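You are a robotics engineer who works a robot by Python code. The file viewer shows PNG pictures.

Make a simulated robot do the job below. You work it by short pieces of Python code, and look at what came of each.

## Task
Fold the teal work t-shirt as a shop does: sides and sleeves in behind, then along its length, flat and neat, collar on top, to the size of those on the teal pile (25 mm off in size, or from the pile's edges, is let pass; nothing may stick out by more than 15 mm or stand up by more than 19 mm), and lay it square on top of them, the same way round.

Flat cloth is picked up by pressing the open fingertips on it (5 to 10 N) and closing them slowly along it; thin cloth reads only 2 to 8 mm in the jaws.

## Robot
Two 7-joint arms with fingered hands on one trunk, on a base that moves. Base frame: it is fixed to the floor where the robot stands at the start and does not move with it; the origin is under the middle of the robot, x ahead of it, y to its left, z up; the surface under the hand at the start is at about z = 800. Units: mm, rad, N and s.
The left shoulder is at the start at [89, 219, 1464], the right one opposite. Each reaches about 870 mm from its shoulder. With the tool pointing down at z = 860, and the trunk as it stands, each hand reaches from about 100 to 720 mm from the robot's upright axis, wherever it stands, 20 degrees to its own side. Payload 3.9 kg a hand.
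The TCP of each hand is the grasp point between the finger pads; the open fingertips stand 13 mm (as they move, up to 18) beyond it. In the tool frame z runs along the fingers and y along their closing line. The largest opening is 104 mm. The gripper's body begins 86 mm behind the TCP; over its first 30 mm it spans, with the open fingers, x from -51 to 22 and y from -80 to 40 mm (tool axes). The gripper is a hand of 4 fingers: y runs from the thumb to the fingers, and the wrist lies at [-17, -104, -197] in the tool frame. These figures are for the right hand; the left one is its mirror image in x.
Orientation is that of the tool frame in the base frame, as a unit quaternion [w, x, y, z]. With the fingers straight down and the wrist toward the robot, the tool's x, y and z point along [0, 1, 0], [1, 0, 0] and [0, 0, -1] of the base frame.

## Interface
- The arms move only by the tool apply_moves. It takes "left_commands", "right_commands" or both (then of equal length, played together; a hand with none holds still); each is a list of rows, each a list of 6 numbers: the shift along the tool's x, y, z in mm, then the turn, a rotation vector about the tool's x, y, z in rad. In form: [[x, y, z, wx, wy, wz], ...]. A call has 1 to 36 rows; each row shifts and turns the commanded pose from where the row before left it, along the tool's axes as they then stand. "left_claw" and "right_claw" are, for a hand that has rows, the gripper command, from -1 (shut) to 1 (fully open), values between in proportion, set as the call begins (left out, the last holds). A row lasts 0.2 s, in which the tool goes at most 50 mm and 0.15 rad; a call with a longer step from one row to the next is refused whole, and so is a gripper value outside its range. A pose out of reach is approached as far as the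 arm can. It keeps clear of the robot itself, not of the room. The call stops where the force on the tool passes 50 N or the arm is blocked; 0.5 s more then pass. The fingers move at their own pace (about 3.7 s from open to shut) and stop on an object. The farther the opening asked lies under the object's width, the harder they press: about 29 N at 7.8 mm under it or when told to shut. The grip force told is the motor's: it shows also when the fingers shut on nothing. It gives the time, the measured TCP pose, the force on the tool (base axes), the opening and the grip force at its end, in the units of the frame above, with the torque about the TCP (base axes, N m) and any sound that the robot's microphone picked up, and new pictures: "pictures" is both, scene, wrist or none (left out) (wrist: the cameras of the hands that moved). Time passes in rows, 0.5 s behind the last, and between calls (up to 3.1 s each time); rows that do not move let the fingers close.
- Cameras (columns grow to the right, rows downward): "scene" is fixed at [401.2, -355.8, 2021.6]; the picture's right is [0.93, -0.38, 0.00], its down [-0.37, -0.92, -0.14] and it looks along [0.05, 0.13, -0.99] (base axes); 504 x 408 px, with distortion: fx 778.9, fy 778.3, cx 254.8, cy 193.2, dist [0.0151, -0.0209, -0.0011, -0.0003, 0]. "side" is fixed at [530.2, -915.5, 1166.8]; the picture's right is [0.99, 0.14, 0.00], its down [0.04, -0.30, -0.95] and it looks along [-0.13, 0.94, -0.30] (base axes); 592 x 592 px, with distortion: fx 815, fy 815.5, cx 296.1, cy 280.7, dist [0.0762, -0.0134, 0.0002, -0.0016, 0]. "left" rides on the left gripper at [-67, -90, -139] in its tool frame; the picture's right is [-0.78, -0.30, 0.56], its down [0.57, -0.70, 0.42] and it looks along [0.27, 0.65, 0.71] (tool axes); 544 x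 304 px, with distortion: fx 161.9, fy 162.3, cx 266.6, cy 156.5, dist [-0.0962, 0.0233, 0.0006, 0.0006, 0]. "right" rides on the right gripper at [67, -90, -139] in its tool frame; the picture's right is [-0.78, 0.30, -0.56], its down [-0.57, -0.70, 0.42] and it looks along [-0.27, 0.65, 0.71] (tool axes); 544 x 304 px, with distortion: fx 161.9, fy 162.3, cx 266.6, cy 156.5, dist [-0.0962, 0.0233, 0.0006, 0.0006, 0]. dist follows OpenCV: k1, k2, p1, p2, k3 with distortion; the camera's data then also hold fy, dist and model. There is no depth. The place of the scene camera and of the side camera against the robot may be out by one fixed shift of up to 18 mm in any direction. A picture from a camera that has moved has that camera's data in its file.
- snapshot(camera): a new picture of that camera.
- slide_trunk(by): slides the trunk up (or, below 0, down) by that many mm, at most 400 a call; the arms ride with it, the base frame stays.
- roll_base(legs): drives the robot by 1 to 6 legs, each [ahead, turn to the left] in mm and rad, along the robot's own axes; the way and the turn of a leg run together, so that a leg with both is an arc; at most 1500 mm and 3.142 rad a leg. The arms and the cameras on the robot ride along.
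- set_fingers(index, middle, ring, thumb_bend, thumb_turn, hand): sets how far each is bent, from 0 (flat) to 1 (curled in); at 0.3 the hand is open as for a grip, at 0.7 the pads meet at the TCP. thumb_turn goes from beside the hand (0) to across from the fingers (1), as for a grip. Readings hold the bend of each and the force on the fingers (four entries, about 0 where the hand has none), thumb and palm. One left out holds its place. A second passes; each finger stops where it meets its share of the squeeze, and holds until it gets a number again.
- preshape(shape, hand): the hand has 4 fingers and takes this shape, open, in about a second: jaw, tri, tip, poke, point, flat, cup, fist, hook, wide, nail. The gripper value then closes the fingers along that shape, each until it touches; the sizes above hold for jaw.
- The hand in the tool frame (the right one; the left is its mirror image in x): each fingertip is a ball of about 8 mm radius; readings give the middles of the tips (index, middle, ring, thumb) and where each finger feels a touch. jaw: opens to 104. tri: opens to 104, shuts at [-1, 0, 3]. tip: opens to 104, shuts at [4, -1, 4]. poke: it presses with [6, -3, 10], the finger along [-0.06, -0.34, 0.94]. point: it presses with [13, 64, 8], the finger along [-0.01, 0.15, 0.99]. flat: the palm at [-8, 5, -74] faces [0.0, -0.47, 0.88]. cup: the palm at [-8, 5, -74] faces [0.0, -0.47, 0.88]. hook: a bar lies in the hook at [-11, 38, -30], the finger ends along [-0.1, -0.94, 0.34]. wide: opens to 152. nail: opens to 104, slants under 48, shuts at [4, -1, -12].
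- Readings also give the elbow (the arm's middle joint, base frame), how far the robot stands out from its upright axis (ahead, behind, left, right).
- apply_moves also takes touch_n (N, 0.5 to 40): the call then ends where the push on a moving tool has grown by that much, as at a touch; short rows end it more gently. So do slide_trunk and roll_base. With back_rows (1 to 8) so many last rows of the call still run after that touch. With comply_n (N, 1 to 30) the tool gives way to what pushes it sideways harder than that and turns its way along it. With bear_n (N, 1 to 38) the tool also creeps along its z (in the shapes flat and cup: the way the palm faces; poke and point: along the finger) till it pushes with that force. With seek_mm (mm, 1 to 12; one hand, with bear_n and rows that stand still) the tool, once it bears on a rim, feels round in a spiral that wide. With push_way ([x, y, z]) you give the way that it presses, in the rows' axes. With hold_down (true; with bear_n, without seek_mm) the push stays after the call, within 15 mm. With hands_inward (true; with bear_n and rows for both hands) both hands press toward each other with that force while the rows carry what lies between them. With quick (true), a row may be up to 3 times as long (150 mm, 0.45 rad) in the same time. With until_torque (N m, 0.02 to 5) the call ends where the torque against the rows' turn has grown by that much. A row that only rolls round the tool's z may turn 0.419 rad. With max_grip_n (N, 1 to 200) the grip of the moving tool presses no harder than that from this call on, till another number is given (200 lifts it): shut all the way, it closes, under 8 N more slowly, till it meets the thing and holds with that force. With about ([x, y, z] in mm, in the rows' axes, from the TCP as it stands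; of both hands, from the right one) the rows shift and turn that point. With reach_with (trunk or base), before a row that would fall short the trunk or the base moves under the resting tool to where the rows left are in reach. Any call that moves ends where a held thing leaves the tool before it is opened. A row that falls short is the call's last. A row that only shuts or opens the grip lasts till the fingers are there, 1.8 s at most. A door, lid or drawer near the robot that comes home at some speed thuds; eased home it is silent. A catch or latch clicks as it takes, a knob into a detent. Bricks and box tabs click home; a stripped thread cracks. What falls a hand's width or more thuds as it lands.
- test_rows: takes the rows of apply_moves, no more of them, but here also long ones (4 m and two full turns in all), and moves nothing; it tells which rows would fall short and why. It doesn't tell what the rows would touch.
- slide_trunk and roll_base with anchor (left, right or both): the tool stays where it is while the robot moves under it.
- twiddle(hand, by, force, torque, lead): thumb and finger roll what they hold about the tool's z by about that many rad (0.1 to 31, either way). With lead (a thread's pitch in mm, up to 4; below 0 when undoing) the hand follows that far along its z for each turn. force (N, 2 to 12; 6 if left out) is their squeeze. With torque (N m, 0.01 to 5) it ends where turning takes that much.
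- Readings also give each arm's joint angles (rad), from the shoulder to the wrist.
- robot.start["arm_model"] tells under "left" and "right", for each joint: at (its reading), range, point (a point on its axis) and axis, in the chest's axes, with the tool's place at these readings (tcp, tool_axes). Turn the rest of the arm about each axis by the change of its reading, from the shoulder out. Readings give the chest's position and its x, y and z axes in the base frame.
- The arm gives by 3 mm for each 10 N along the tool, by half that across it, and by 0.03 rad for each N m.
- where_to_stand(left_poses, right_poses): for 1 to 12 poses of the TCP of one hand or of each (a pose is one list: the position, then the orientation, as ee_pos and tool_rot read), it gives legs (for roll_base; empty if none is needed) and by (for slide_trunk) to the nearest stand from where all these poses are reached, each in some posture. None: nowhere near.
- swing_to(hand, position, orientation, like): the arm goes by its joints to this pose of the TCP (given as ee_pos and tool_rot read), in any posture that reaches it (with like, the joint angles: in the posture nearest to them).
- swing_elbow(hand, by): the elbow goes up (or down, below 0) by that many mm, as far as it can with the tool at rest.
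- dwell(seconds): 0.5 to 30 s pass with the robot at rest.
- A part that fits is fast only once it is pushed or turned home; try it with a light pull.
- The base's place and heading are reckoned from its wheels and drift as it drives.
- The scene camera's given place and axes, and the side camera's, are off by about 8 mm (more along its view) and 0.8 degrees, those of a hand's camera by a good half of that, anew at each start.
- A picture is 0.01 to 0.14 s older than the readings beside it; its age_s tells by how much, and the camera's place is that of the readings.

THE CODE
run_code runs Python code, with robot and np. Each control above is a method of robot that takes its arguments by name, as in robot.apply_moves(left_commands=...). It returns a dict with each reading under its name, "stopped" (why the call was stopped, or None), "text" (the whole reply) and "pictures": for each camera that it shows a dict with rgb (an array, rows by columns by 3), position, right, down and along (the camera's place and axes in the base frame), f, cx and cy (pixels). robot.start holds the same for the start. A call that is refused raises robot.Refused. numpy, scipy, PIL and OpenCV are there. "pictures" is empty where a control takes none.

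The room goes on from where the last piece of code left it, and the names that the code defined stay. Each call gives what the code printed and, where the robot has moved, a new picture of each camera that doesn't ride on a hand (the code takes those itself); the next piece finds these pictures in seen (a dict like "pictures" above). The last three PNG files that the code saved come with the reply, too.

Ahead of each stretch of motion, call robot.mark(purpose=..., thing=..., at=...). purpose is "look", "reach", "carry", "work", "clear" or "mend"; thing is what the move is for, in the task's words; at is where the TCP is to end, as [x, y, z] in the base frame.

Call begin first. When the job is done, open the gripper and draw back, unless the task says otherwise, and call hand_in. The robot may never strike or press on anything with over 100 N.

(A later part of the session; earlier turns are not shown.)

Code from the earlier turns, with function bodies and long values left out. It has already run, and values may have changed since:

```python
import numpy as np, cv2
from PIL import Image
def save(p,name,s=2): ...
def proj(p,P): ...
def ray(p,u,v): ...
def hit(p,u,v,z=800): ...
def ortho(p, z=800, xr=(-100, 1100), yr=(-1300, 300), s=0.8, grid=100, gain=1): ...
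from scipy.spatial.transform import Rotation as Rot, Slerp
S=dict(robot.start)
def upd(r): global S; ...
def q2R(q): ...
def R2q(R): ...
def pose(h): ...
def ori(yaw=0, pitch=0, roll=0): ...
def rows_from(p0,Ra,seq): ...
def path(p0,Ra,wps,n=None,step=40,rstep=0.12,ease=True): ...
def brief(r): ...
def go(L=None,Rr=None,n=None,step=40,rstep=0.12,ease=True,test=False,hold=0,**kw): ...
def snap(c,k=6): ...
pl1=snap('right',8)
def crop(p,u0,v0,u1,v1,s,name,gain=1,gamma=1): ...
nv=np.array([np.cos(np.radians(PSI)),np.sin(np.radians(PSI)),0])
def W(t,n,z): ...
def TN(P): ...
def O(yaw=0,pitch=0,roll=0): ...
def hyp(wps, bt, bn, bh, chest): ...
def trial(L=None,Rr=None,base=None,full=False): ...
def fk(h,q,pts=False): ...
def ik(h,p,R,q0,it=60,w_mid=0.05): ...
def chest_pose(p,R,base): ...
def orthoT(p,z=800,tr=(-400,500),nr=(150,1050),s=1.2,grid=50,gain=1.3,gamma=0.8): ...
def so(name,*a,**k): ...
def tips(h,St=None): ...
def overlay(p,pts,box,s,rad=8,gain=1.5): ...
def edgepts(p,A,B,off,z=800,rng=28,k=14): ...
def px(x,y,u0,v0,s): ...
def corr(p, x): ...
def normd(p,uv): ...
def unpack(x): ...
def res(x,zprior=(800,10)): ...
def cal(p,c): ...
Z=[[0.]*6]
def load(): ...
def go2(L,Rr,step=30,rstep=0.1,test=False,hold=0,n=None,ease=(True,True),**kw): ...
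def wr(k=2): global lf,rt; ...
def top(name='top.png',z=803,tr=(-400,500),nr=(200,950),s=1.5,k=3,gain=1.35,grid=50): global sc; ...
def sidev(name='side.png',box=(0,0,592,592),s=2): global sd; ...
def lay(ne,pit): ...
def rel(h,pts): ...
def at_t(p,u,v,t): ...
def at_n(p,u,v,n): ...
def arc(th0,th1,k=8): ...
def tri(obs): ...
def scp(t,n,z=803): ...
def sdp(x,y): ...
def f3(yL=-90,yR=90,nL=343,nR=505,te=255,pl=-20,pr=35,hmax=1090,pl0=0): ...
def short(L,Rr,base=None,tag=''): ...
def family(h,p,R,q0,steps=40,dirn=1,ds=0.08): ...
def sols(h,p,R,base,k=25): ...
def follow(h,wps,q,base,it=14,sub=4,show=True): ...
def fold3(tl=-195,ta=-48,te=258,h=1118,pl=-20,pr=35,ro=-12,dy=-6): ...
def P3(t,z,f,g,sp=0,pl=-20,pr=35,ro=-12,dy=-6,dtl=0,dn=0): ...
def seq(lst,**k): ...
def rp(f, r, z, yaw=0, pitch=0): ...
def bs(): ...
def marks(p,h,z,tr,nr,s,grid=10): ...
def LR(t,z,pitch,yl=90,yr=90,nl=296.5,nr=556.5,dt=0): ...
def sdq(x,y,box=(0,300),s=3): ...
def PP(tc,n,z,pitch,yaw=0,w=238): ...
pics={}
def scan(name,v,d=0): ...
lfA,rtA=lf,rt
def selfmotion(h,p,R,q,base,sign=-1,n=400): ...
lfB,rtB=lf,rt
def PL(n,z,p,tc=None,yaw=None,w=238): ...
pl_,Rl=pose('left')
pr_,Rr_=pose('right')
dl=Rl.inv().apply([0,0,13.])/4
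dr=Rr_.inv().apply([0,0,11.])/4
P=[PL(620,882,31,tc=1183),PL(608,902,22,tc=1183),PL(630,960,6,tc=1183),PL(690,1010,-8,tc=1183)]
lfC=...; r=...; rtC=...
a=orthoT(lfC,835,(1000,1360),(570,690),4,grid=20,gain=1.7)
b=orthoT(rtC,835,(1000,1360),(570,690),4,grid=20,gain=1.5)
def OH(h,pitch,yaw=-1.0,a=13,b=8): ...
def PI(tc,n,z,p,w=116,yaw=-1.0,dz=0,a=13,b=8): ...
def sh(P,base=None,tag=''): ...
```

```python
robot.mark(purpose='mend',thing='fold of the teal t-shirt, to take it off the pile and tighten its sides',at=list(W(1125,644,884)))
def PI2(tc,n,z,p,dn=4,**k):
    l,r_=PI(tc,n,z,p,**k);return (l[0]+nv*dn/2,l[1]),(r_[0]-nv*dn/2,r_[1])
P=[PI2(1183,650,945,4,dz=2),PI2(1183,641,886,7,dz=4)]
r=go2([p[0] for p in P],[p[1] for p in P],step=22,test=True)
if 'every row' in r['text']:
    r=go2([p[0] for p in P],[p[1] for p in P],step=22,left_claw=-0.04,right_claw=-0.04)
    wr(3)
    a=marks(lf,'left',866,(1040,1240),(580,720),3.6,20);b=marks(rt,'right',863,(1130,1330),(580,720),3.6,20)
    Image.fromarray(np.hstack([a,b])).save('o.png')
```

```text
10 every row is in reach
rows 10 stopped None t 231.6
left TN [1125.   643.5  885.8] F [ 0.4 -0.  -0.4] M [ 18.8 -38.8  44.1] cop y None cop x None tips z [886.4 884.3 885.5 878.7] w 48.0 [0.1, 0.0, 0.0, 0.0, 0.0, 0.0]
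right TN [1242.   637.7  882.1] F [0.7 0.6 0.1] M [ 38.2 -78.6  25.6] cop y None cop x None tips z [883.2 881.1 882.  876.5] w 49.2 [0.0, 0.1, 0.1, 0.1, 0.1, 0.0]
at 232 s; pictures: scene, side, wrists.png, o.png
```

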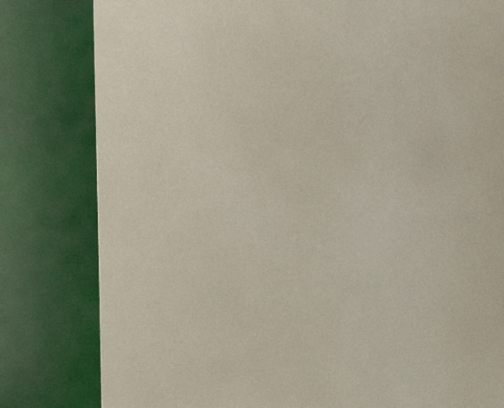

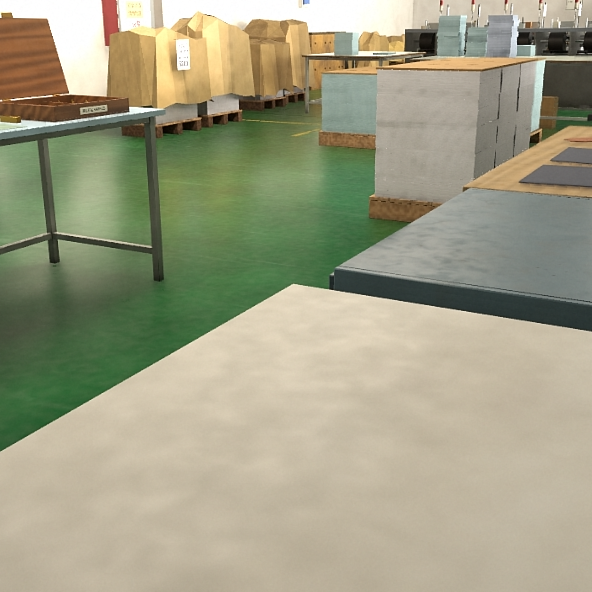

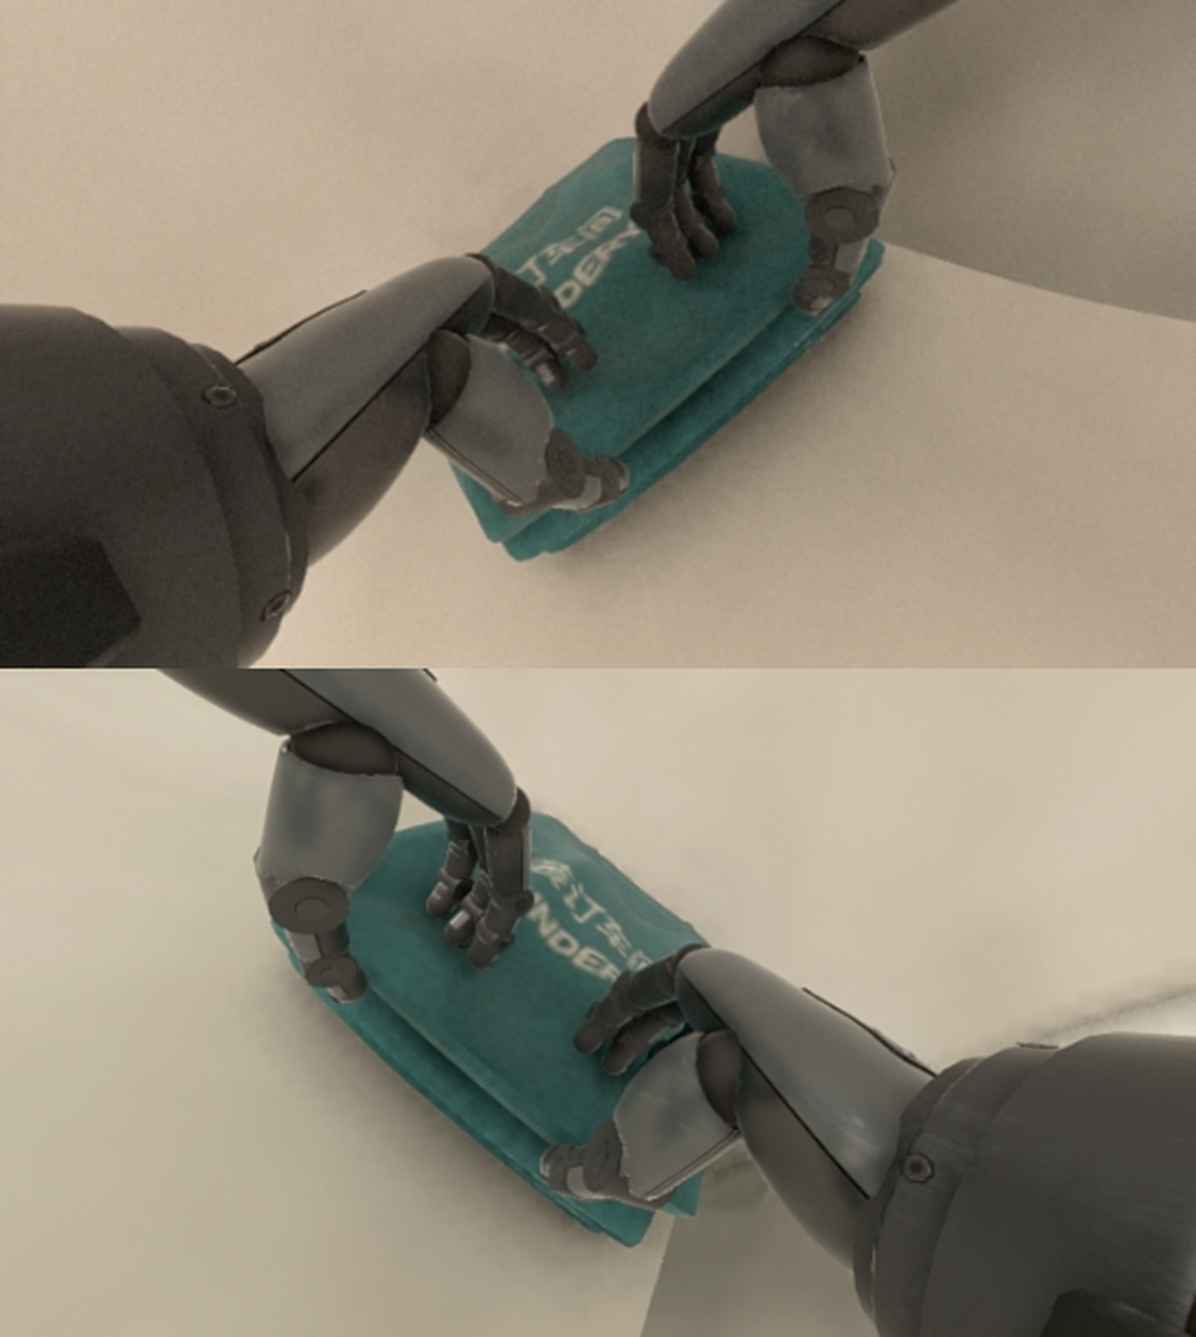

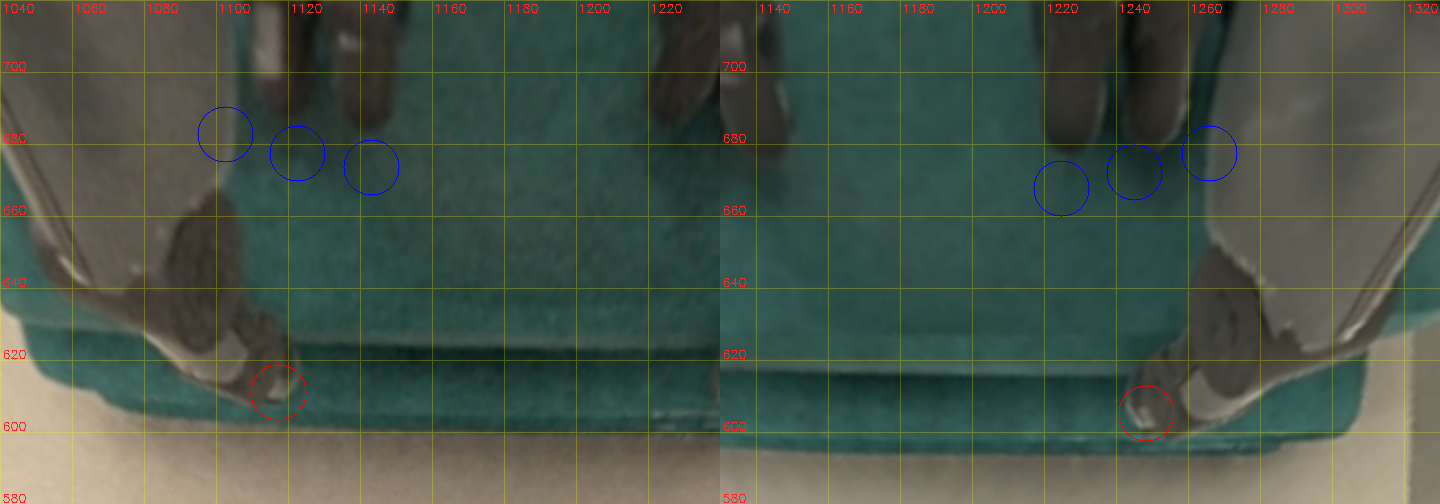

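```python
r=upd(robot.apply_moves(left_commands=[[0,0,2,0,0,0]]*2+Z*5,right_commands=[[0,0,2,0,0,0]]*2+Z*5,bear_n=3));print(r['stopped']);load()
def slide_rows(h,d,n,rest):
    v=pose(h)[1].inv().apply(d)/n;return [list(v)+[0,0,0]]*n+Z*rest
if all(1<abs(S[h+'_contact_force'][2])<8 for h in('left','right')):
    d=nv*17+np.array([0,0,1.5])
    r=upd(robot.apply_moves(left_commands=slide_rows('left',d,8,3),right_commands=slide_rows('right',d,8,3),left_claw=-1,right_claw=-1,bear_n=3));print(r['stopped']);load()
wr(3)
```

```text
None
left TN [1126.4  643.5  877.1] F [ 0.8  0.1 -1.6] M [-6.1  3.2 21.3] cop y 3.8 cop x 2.0 tips z [877.8 875.8 877.7 869.9] w 49.5 [0.0, 0.0, 0.0, 0.0, 0.0, 0.1]
right TN [1241.   637.8  873.6] F [ 0.8 -0.1 -2.2] M [ -79.4 -126.3   27.5] cop y 36.8 cop x -58.6 tips z [874.7 872.7 873.1 867.9] w 50.2 [0.0, 0.0, 0.1, 0.0, 0.0, 0.0]
None
left TN [1127.   662.1  880. ] F [-2.2  2.3 -3.7] M [-17.7  -1.9  42.2] cop y 4.7 cop x -0.5 tips z [877.4 875.8 874.8 875.3] w 0.0 [0.0, 0.0, 0.0, 0.1, 0.0, 0.1]
right TN [1239.5  656.4  876.8] F [ 2.9  2.7 -3.9] M [ -42.9 -105.9   -7. ] cop y 10.9 cop x -27.0 tips z [874.1 873.5 872.9 872.1] w 0.8 [0.0, 0.1, 0.1, 0.0, 0.0, 0.0]
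at 238 s; pictures: scene, side, wrists.png
```

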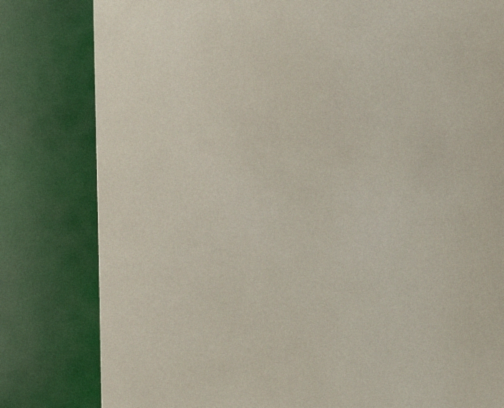

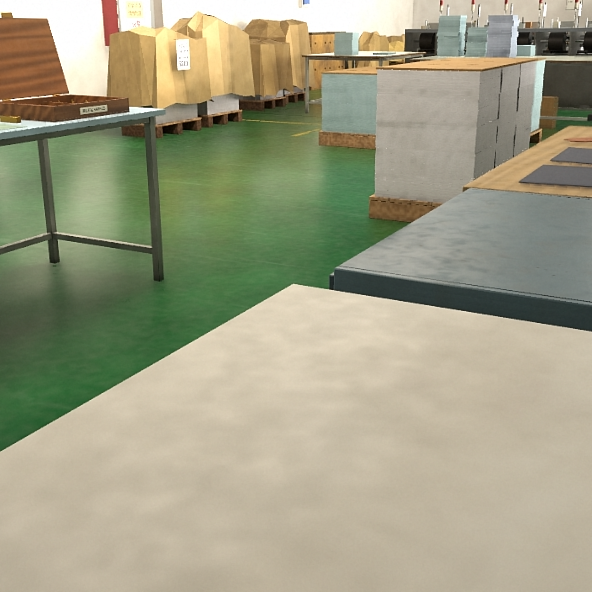

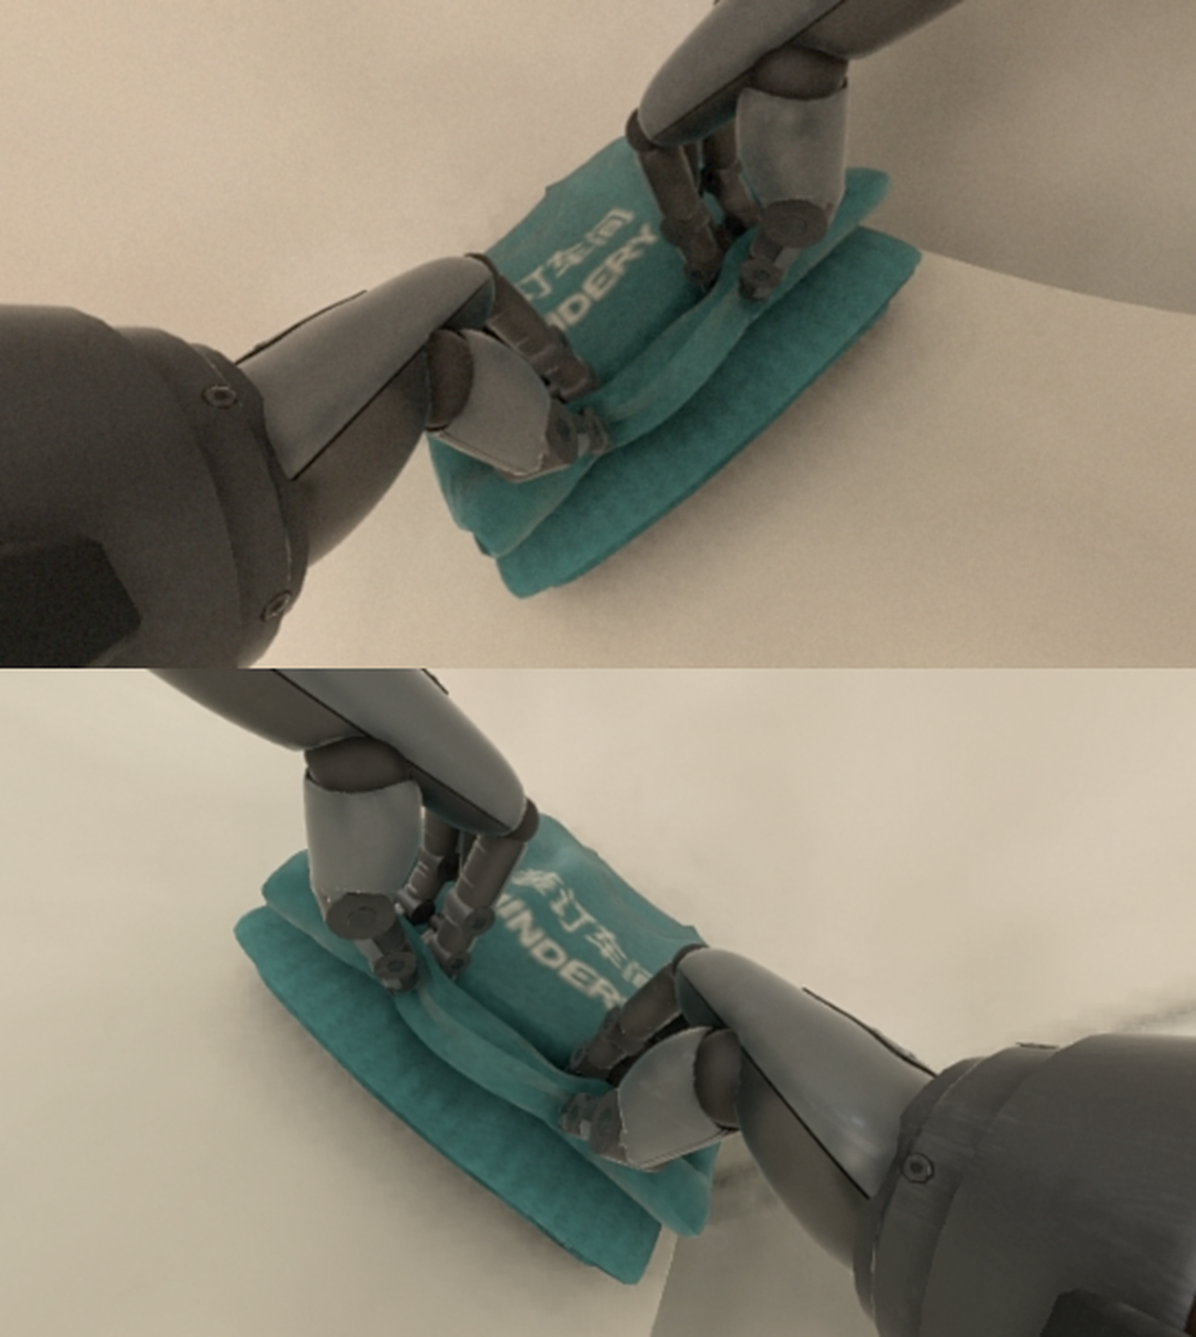

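```python
robot.mark(purpose='mend',thing='teal t-shirt off the pile',at=list(W(1183,770,1235)))
P=[PI2(1183,664,900,6,dz=3,w=114),PI2(1183,730,1020,3,dz=2,w=117),PI2(1183,770,1235,0,dz=2,w=118)]
r=go2([p[0] for p in P],[p[1] for p in P],step=24,test=True)
if 'every row' in r['text']:
    r=go2([p[0] for p in P],[p[1] for p in P],step=24)
    for h in('left','right'):print(S[h+'_joint angles'],TN(S[h+'_elbow']))
    wr(3)
    a=orthoT(lf,900,(960,1400),(560,1000),1.6,grid=20,gain=1.6);b=orthoT(rt,900,(960,1400),(560,1000),1.6,grid=20,gain=1.5)
    Image.fromarray(np.hstack([a,b])).save('o.png')
```

```text
18 every row is in reach
rows 18 stopped None t 241.8
left TN [1123.9  772.5 1232.8] F [-3.2  1.   1.2] M [  8.5 -41.6  -1.2] cop y 7.2 cop x 35.5 tips z [1228.5 1227.5 1229.6 1229.5] w 0.0 [0.0, 0.0, 0.1, 0.0, 0.0, 0.0]
right TN [1243.   765.5 1229.6] F [3.9 1.6 1.3] M [45.  -6.7 36.4] cop y 33.5 cop x 5.0 tips z [1224.8 1225.7 1228.  1226.1] w 0.0 [0.0, 0.0, 0.0, 0.0, 0.0, 0.1]
[1.45, 0.637, -1.342, 1.806, 0.932, -1.182, 1.426] [ 722.   567.5 1421. ]
[0.834, 1.478, -0.841, 2.133, 1.23, -0.929, 0.791] [1499.7  376.2 1422.1]
at 244 s; pictures: scene, side, wrists.png, o.png
```

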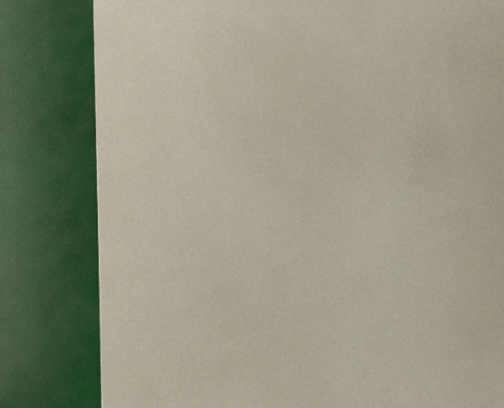

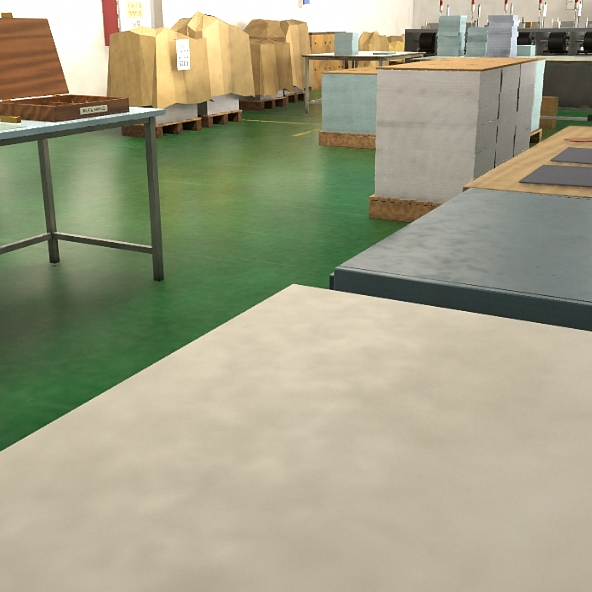

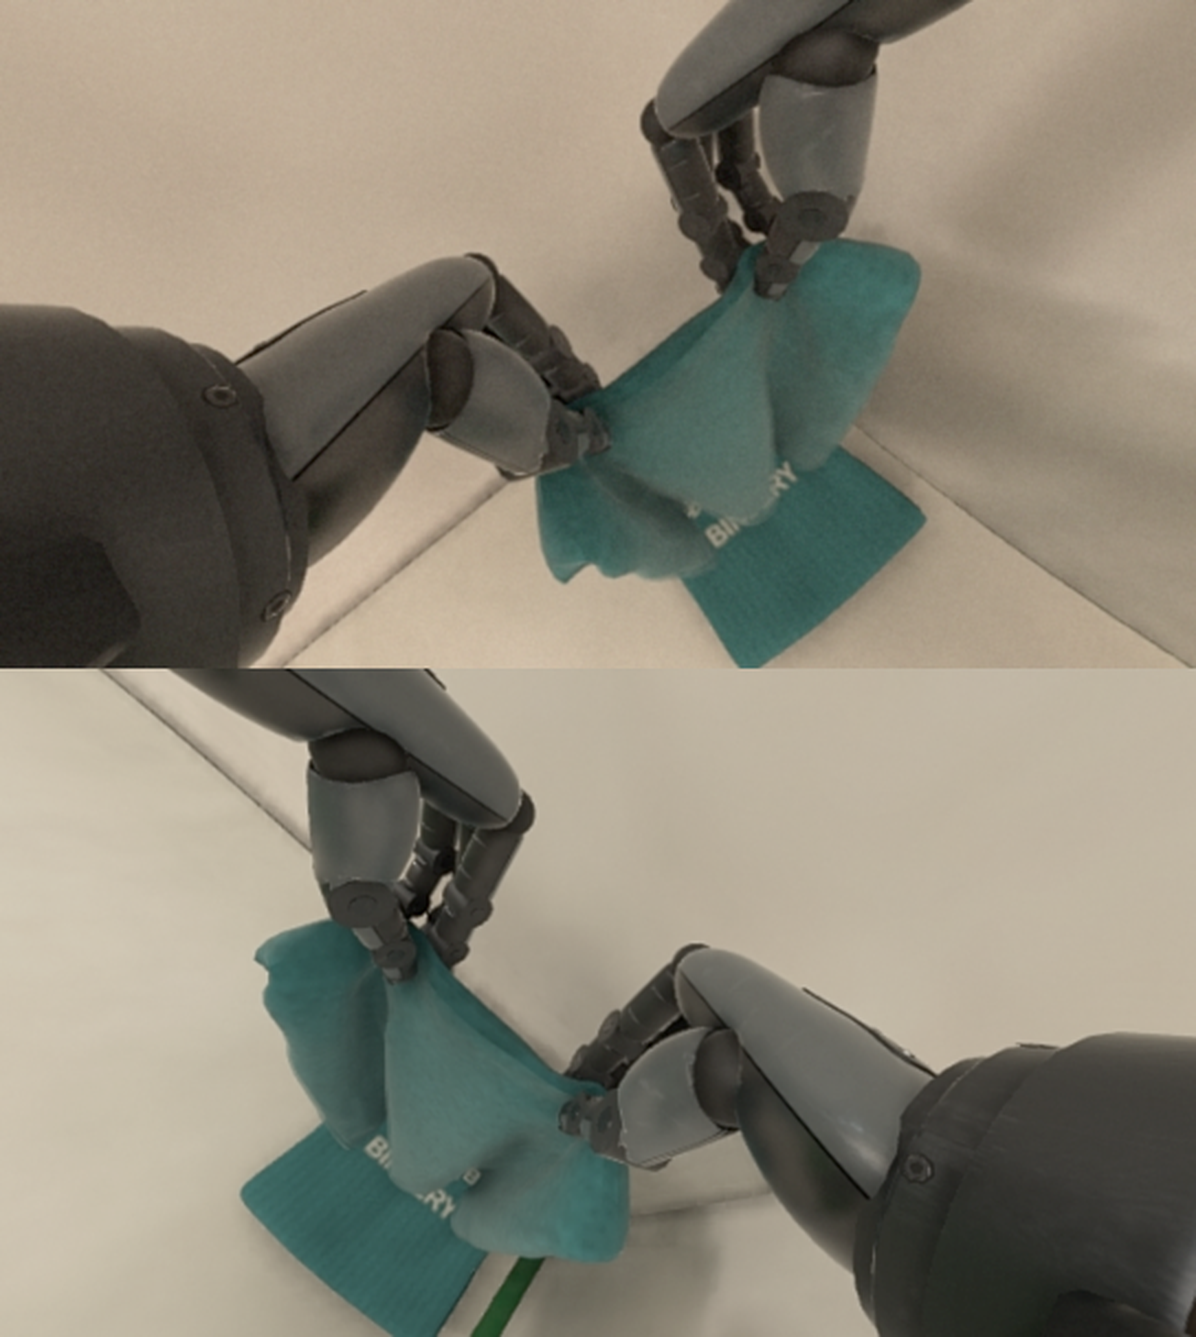

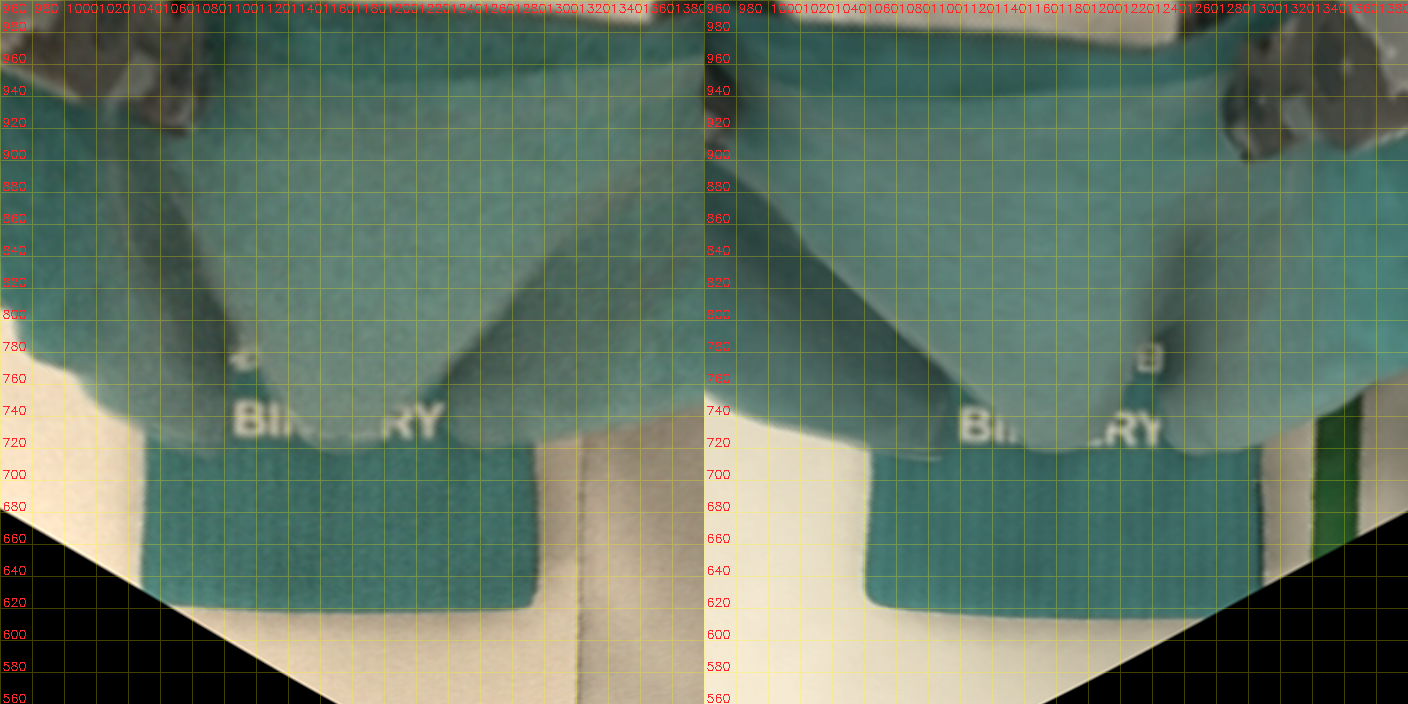

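```python
SC=820
def PS(n,z,p,w=260,tc=None,yaw=-1.0): 
    return PL(n,z,p,tc=SC if tc is None else tc,yaw=yaw,w=w)
sh([PI(1000,750,1235,0),PI(SC,720,1235,-5)],None,'left')
for bn,ch in[(-240,1410),(-240,1300)]:
    sh([PI(SC,bn+530,1235+ch-1410,-5),PI(SC,bn+450,1170+ch-1410,-10),PI(SC,bn+440,930,-5)],(1000,bn,-1,ch),'down')
for bn,ch in[(-120,1300),(-120,1250)]:
    sh([PI(SC,bn+440,930,-5),PI(SC,bn+600,880,0),PI(SC,bn+720,845,5)],(1002,bn,-1,ch),'drag')
    sh([PS(bn+450,900,0,w=300),PS(bn+450,815,0,w=300),PS(bn+640,985,0,w=300)],(1002,bn,-1,ch),'open')
for bn,ch in[(230,1300),(230,1250),(260,1250)]:
    sh([PS(bn+640,985,0,w=300),PS(950,830,0,w=300),PS(950,900,0),PS(950,813,-3),PS(730,1030,0)],(1007,bn,-1,ch),'hem')
```

```text
left None every row is in reach
down (1000, -240, -1, 1410) every row is in reach
down (1000, -240, -1, 1300) every row is in reach
drag (1002, -120, -1, 1300) right: row 3 (row 3: the arm is stretched; short by 20.0 mm and 0.017 rad
open (1002, -120, -1, 1300) every row is in reach
drag (1002, -120, -1, 1250) every row is in reach
open (1002, -120, -1, 1250) every row is in reach
hem (1007, 230, -1, 1300) right: row 2, 4 (row 2: the arm is stretched; short by 5.0 mm and 0.0 rad
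hem (1007, 230, -1, 1250) right: row 4 (row 4: the arm is stretched; short by 8.0 mm and 0.0 rad
hem (1007, 260, -1, 1250) every row is in reach
at 244 s; pictures: scene, side
```

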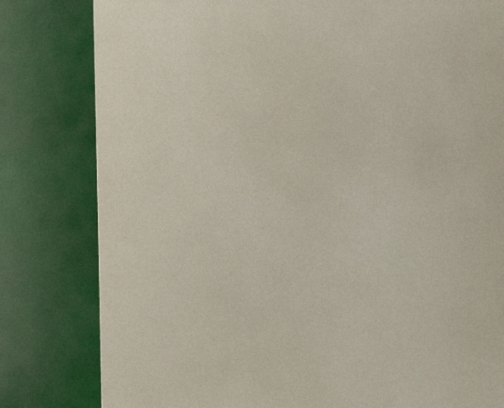

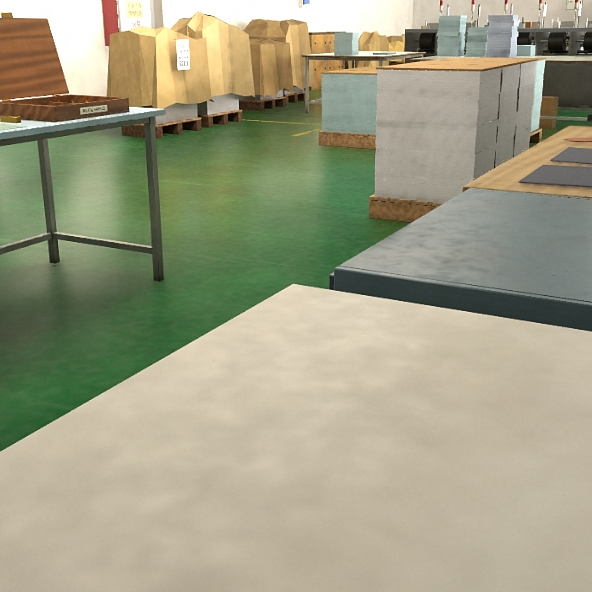

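```python
ims=[]
for p in(rtA,rtB,rtC,rt,pl1):
    Q=W(670,835,1172) if p is not pl1 else W(687,810,1175)
    uv=proj(p,Q);print(uv,(Q-p['position'])@p['along'])
    im=(np.clip(p['rgb']/255*1.1,0,1)**0.8*255).astype(np.uint8).copy();cv2.circle(im,(int(uv[0]),int(uv[1])),8,(255,0,0),1);ims.append(im)
p=pics['lf2'];
for k in('rt2','rt3','pr','lf1'):
    p=pics[k];Q=W(687,810,1175);print(k,proj(p,Q),(Q-p['position'])@p['along'])
save(np.vstack([np.hstack(ims[:2]),np.hstack([ims[2],ims[4]])]),'a.png',1.4)
```

```text
[-10000. -10000.] 238.95401836125603
[-10000. -10000.] 133.49799976122475
[-10000. -10000.] -38.261085820257904
[-21.7 -63.4] 255.83939346598885
[78.9 76.2] 164.08850117074044
rt2 [447.  275.6] 252.79805531431546
rt3 [-10000. -10000.] 90.0226432714278
pr [491.5 240.4] 302.9591223855565
lf1 [-10000. -10000.] 129.13070335230213
at 244 s; pictures: a.png
```

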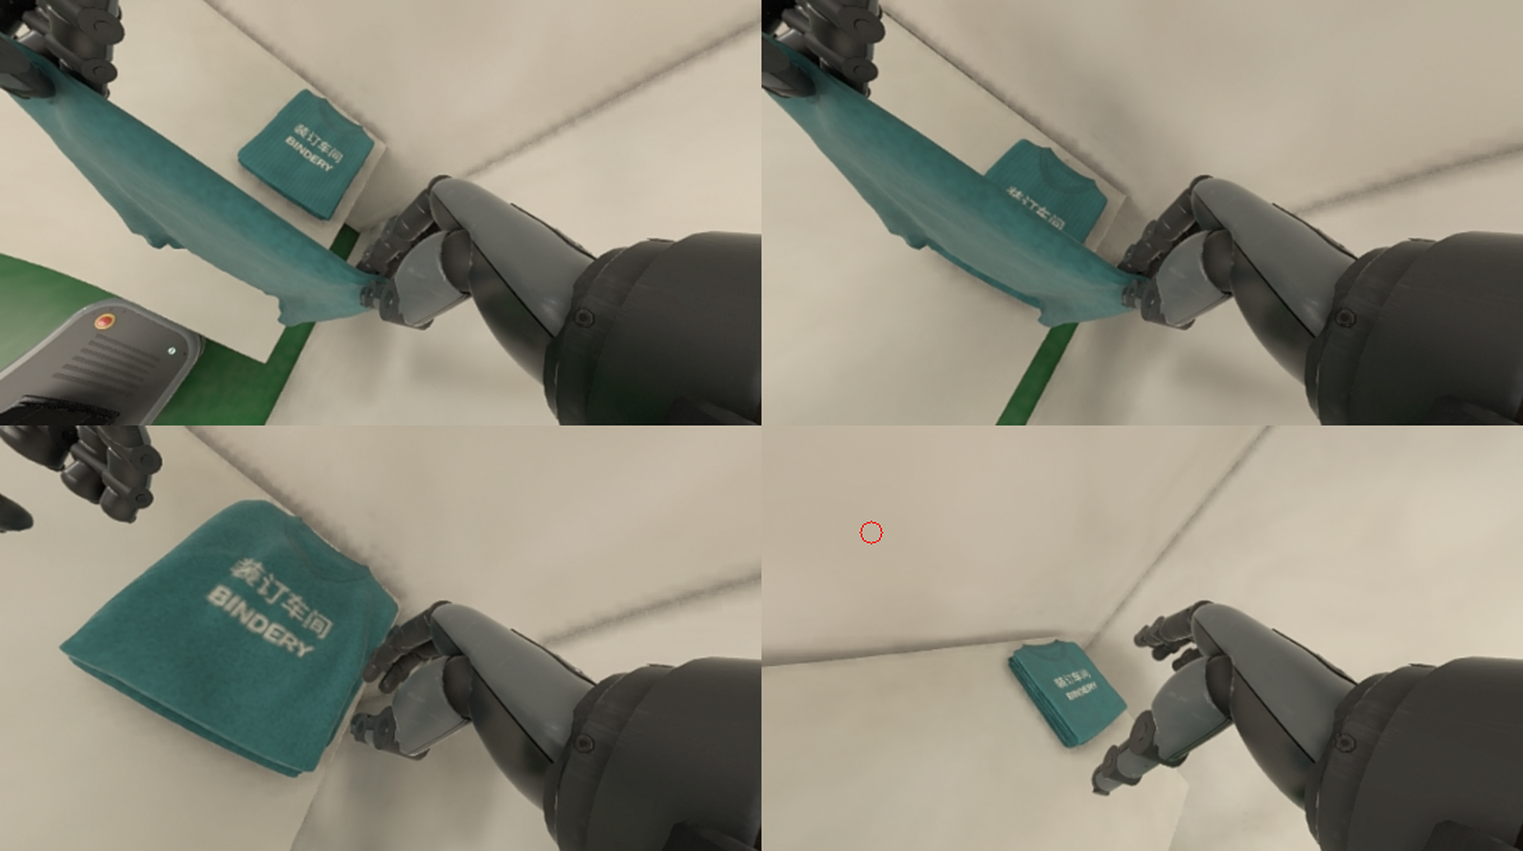

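```python
robot.mark(purpose='mend',thing='teal t-shirt to the free table beside the pile',at=list(W(SC,235,930)))
P=[PI2(1020,760,1233,-2,dz=2,w=116),PI2(SC+7,715,1228,-6,dz=2,w=116)]
r=go2([p[0] for p in P],[p[1] for p in P],step=28,test=True)
if 'every row' in r['text']:
    r=go2([p[0] for p in P],[p[1] for p in P],step=28)
    r=upd(robot.roll_base(legs=[[-405,0]]));print(r['stopped']);load();bs()
    for h in('left','right'):print(S[h+'_joint angles'],TN(S[h+'_elbow']))
    wr(2)
    a=orthoT(rt,800,(500,1400),(100,1100),0.9,grid=50,gain=1.3);b=orthoT(lf,800,(500,1400),(100,1100),0.9,grid=50,gain=1.3)
    Image.fromarray(np.hstack([b,a])).save('o.png')
```

```text
15 every row is in reach
rows 15 stopped None t 247.6
left TN [ 767.3  719.6 1228.5] F [-2.8  0.8  1.1] M [ 17.1 -46.9   2.2] cop y 16.0 cop x 43.9 tips z [1223.9 1221.5 1225.5 1226.5] w 0.0 [0.0, 0.1, 0.0, 0.0, 0.0, 0.0]
right TN [ 884.6  713.4 1226.3] F [3.7 1.7 1.4] M [ 34.4 -13.   27.3] cop y 24.0 cop x 9.1 tips z [1221.  1221.3 1224.3 1224. ] w 0.0 [0.0, 0.1, 0.1, 0.0, 0.1, 0.0]
None
left TN [ 761.2  319.4 1229.4] F [-2.6  0.8  1.1] M [ 24.8 -93.6  36.4] cop y 22.0 cop x 83.1 tips z [1224.8 1222.4 1226.5 1227.4] w 0.0 [0.0, 0.1, 0.0, 0.1, 0.0, 0.0]
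right TN [ 878.2  313.1 1227.3] F [3.3 1.3 1.4] M [-4.8  3.1 29.4] cop y -3.4 cop x -2.2 tips z [1222.  1222.3 1225.2 1224.9] w 0.0 [0.1, 0.0, 0.1, 0.1, 0.0, 0.0]
base t,n [ 999.2 -209.3] heading -1.5 chest 1410.0
[1.143, 1.728, -1.201, 2.272, 1.447, -0.829, 0.759] [ 505.9  -41.6 1487. ]
[1.279, 0.511, -1.159, 1.888, 0.887, -1.428, 1.419] [1278.1  153.5 1366.1]
at 254 s; pictures: scene, side, wrists.png, o.png
```

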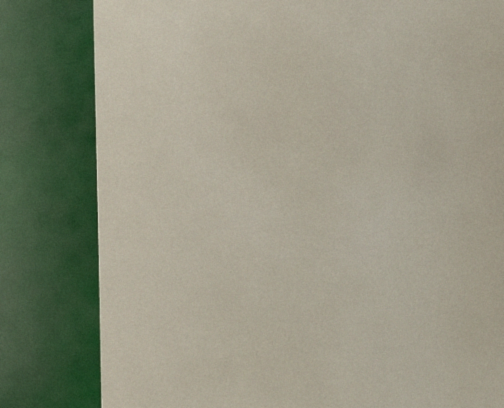

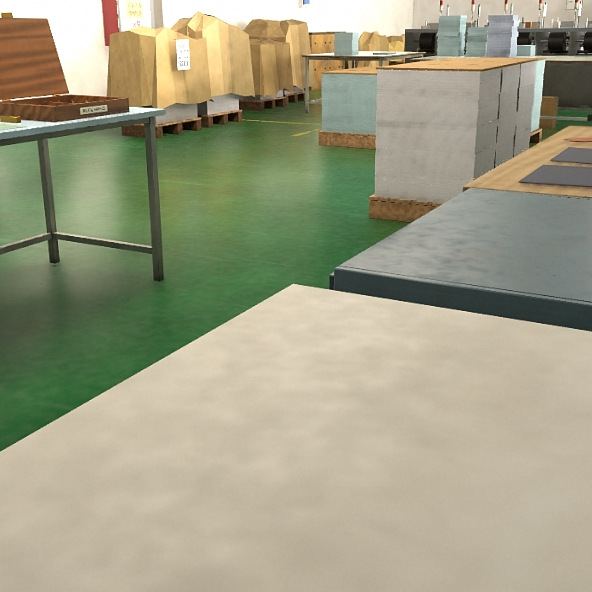

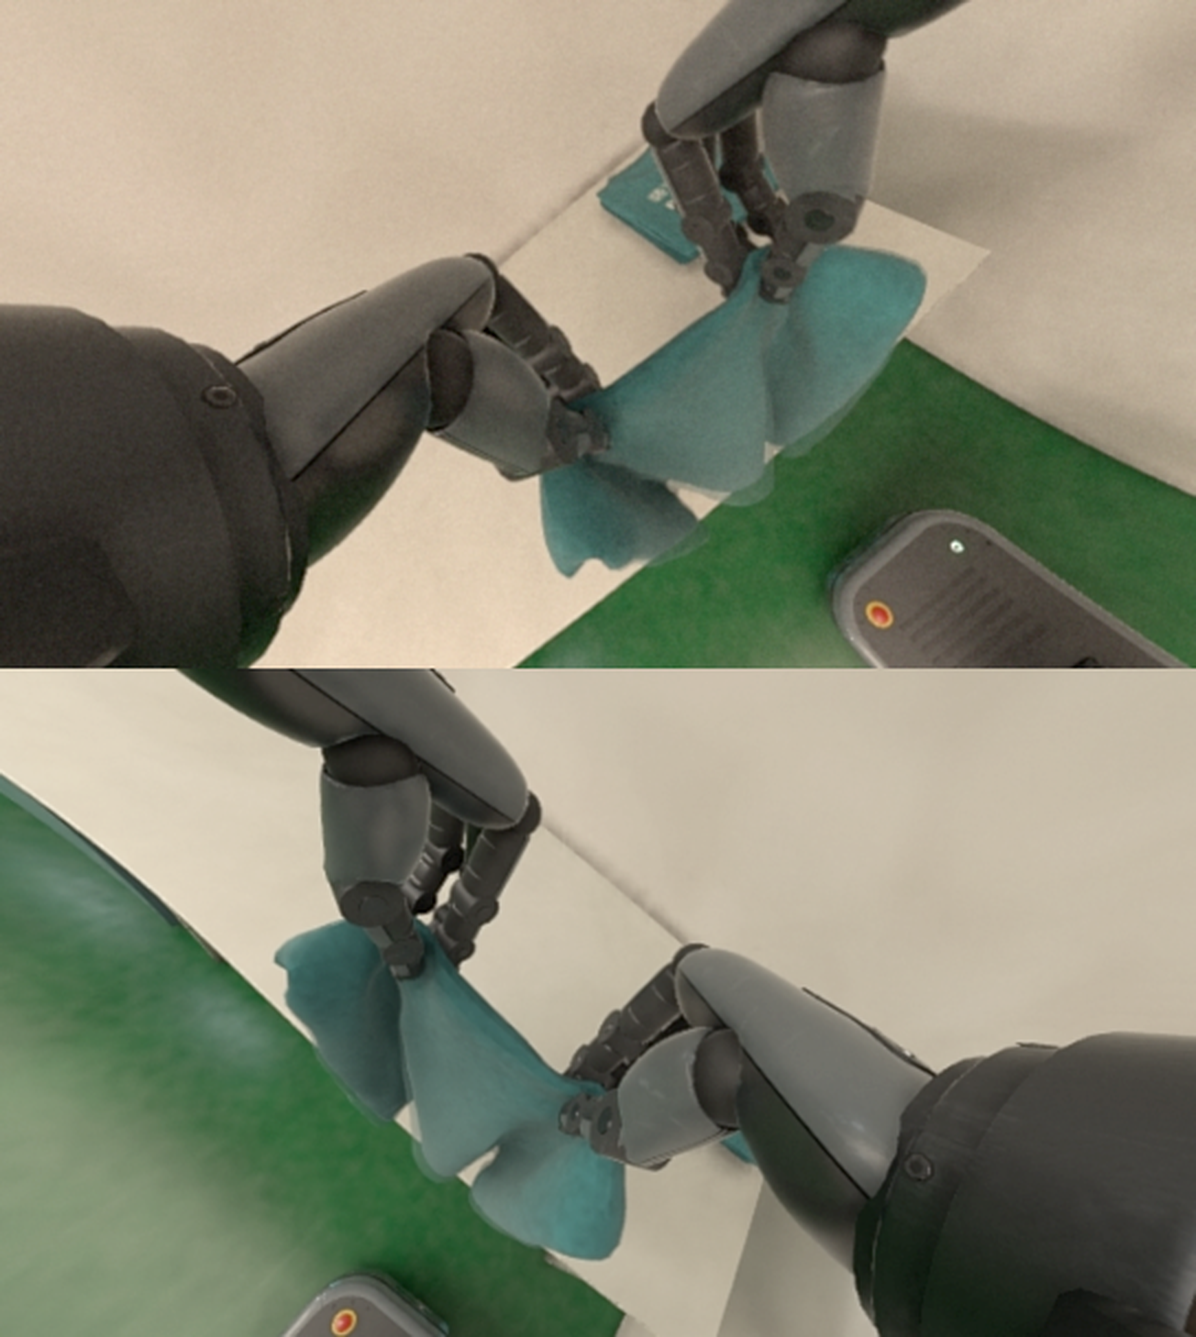

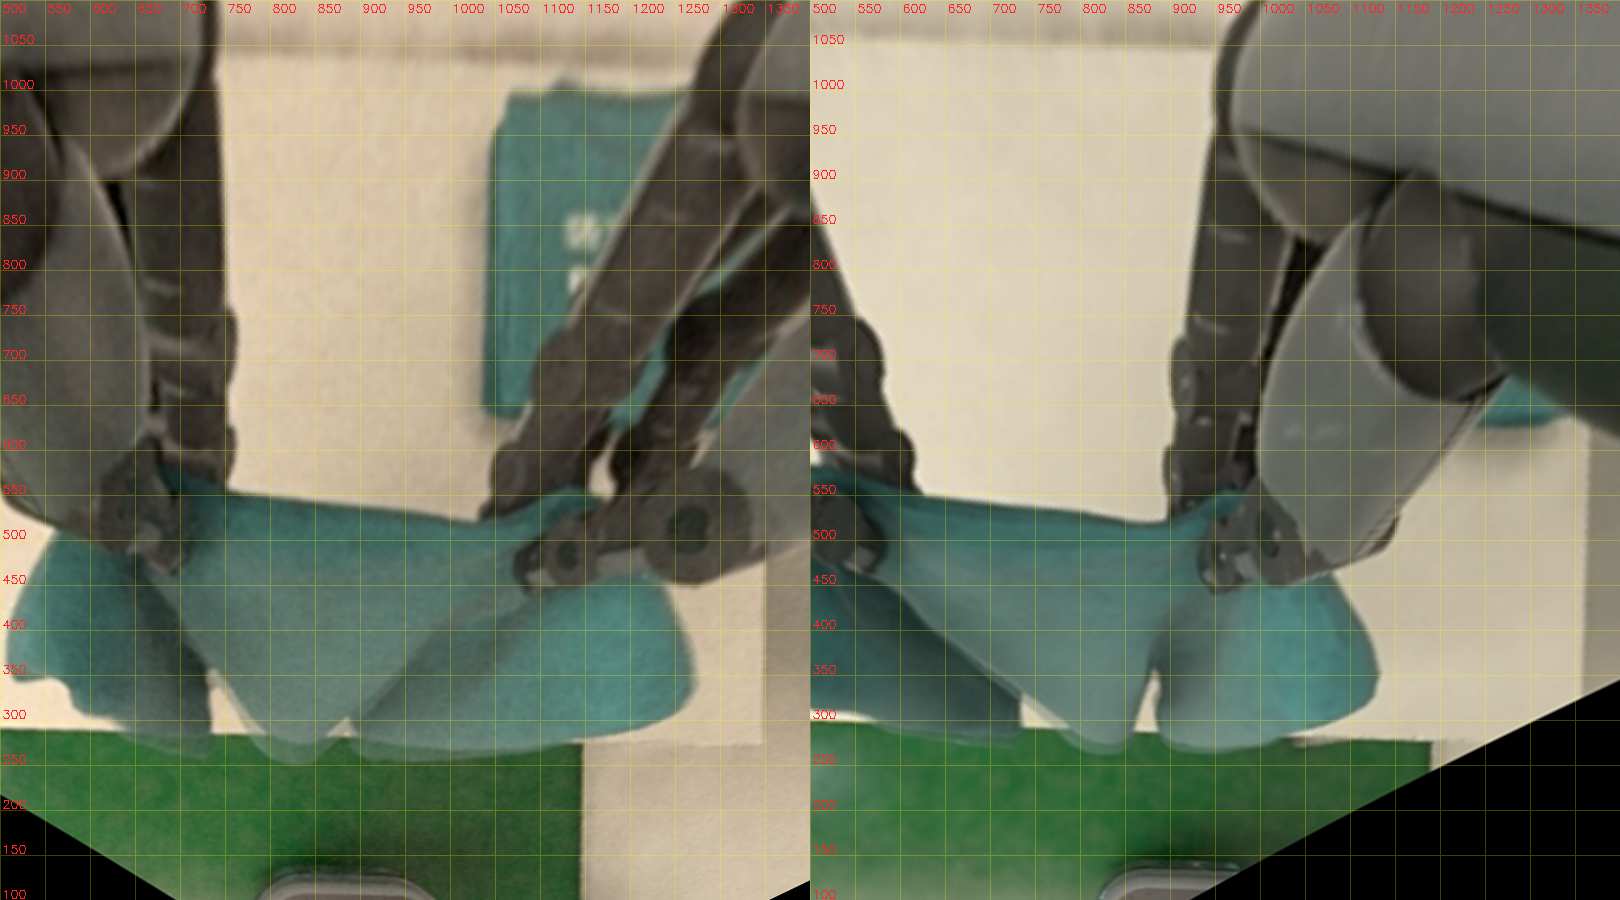

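```python
robot.mark(purpose='mend',thing='teal t-shirt face down onto the table',at=list(W(SC,590,850)))
k=dict(dz=2,w=115,yaw=-1.5,dn=3)
P=[PI2(SC,262,1185,-8,**k),PI2(SC,232,1130,-9,**k),PI2(SC,228,1050,-6,**k)]
r=go2([p[0] for p in P],[p[1] for p in P],step=26,test=True)
sh(P+[PI2(SC,330,1040,-3,**k),PI2(SC,510,1010,5,**k)],None,'on')
if 'every row' in r['text']:
    r=go2([p[0] for p in P],[p[1] for p in P],step=26)
    for h in('left','right'):print(S[h+'_joint angles'],TN(S[h+'_elbow']))
    r=upd(robot.slide_trunk(by=-165));print(r['stopped']);load();bs()
    wr(1)
```

```text
11 every row is in reach
on None every row is in reach
rows 11 stopped None t 257.0
left TN [ 763.2  231.9 1050.1] F [-1.3  0.8  0.8] M [ 33.8 -42.3  19.2] cop y None cop x None tips z [1045.6 1042.9 1046.9 1048.1] w 0.0 [0.0, 0.0, 0.0, 0.1, 0.0, 0.0]
right TN [ 878.3  226.3 1047.2] F [2.2 1.2 1.2] M [ 55.8 -55.5  45.9] cop y 48.2 cop x 48.0 tips z [1041.9 1042.2 1045.1 1044.9] w 0.0 [0.0, 0.0, 0.0, 0.1, 0.0, 0.1]
[0.66, 1.674, -1.381, 2.335, 0.552, -0.508, 1.243] [ 494.   -58.6 1435. ]
[1.004, 0.473, -1.503, 1.95, 0.443, -1.281, 1.663] [1290.   117.5 1278. ]
None
left TN [763.1 231.7 885.8] F [-1.1  0.6  0.8] M [ 17.6 -67.   24.5] cop y None cop x None tips z [881.3 878.6 882.6 883.8] w 0.0 [0.0, 0.0, 0.1, 0.0, 0.0, 0.0]
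right TN [877.7 226.4 883.1] F [2.1 0.9 1.4] M [ -4.3 -46.4  45.1] cop y -3.1 cop x 33.6 tips z [877.8 878.1 881.  880.8] w 0.0 [0.1, 0.0, 0.1, 0.1, 0.0, 0.0]
base t,n [ 999.2 -209.3] heading -1.5 chest 1244.7
at 260 s; pictures: scene, side, wrists.png
```

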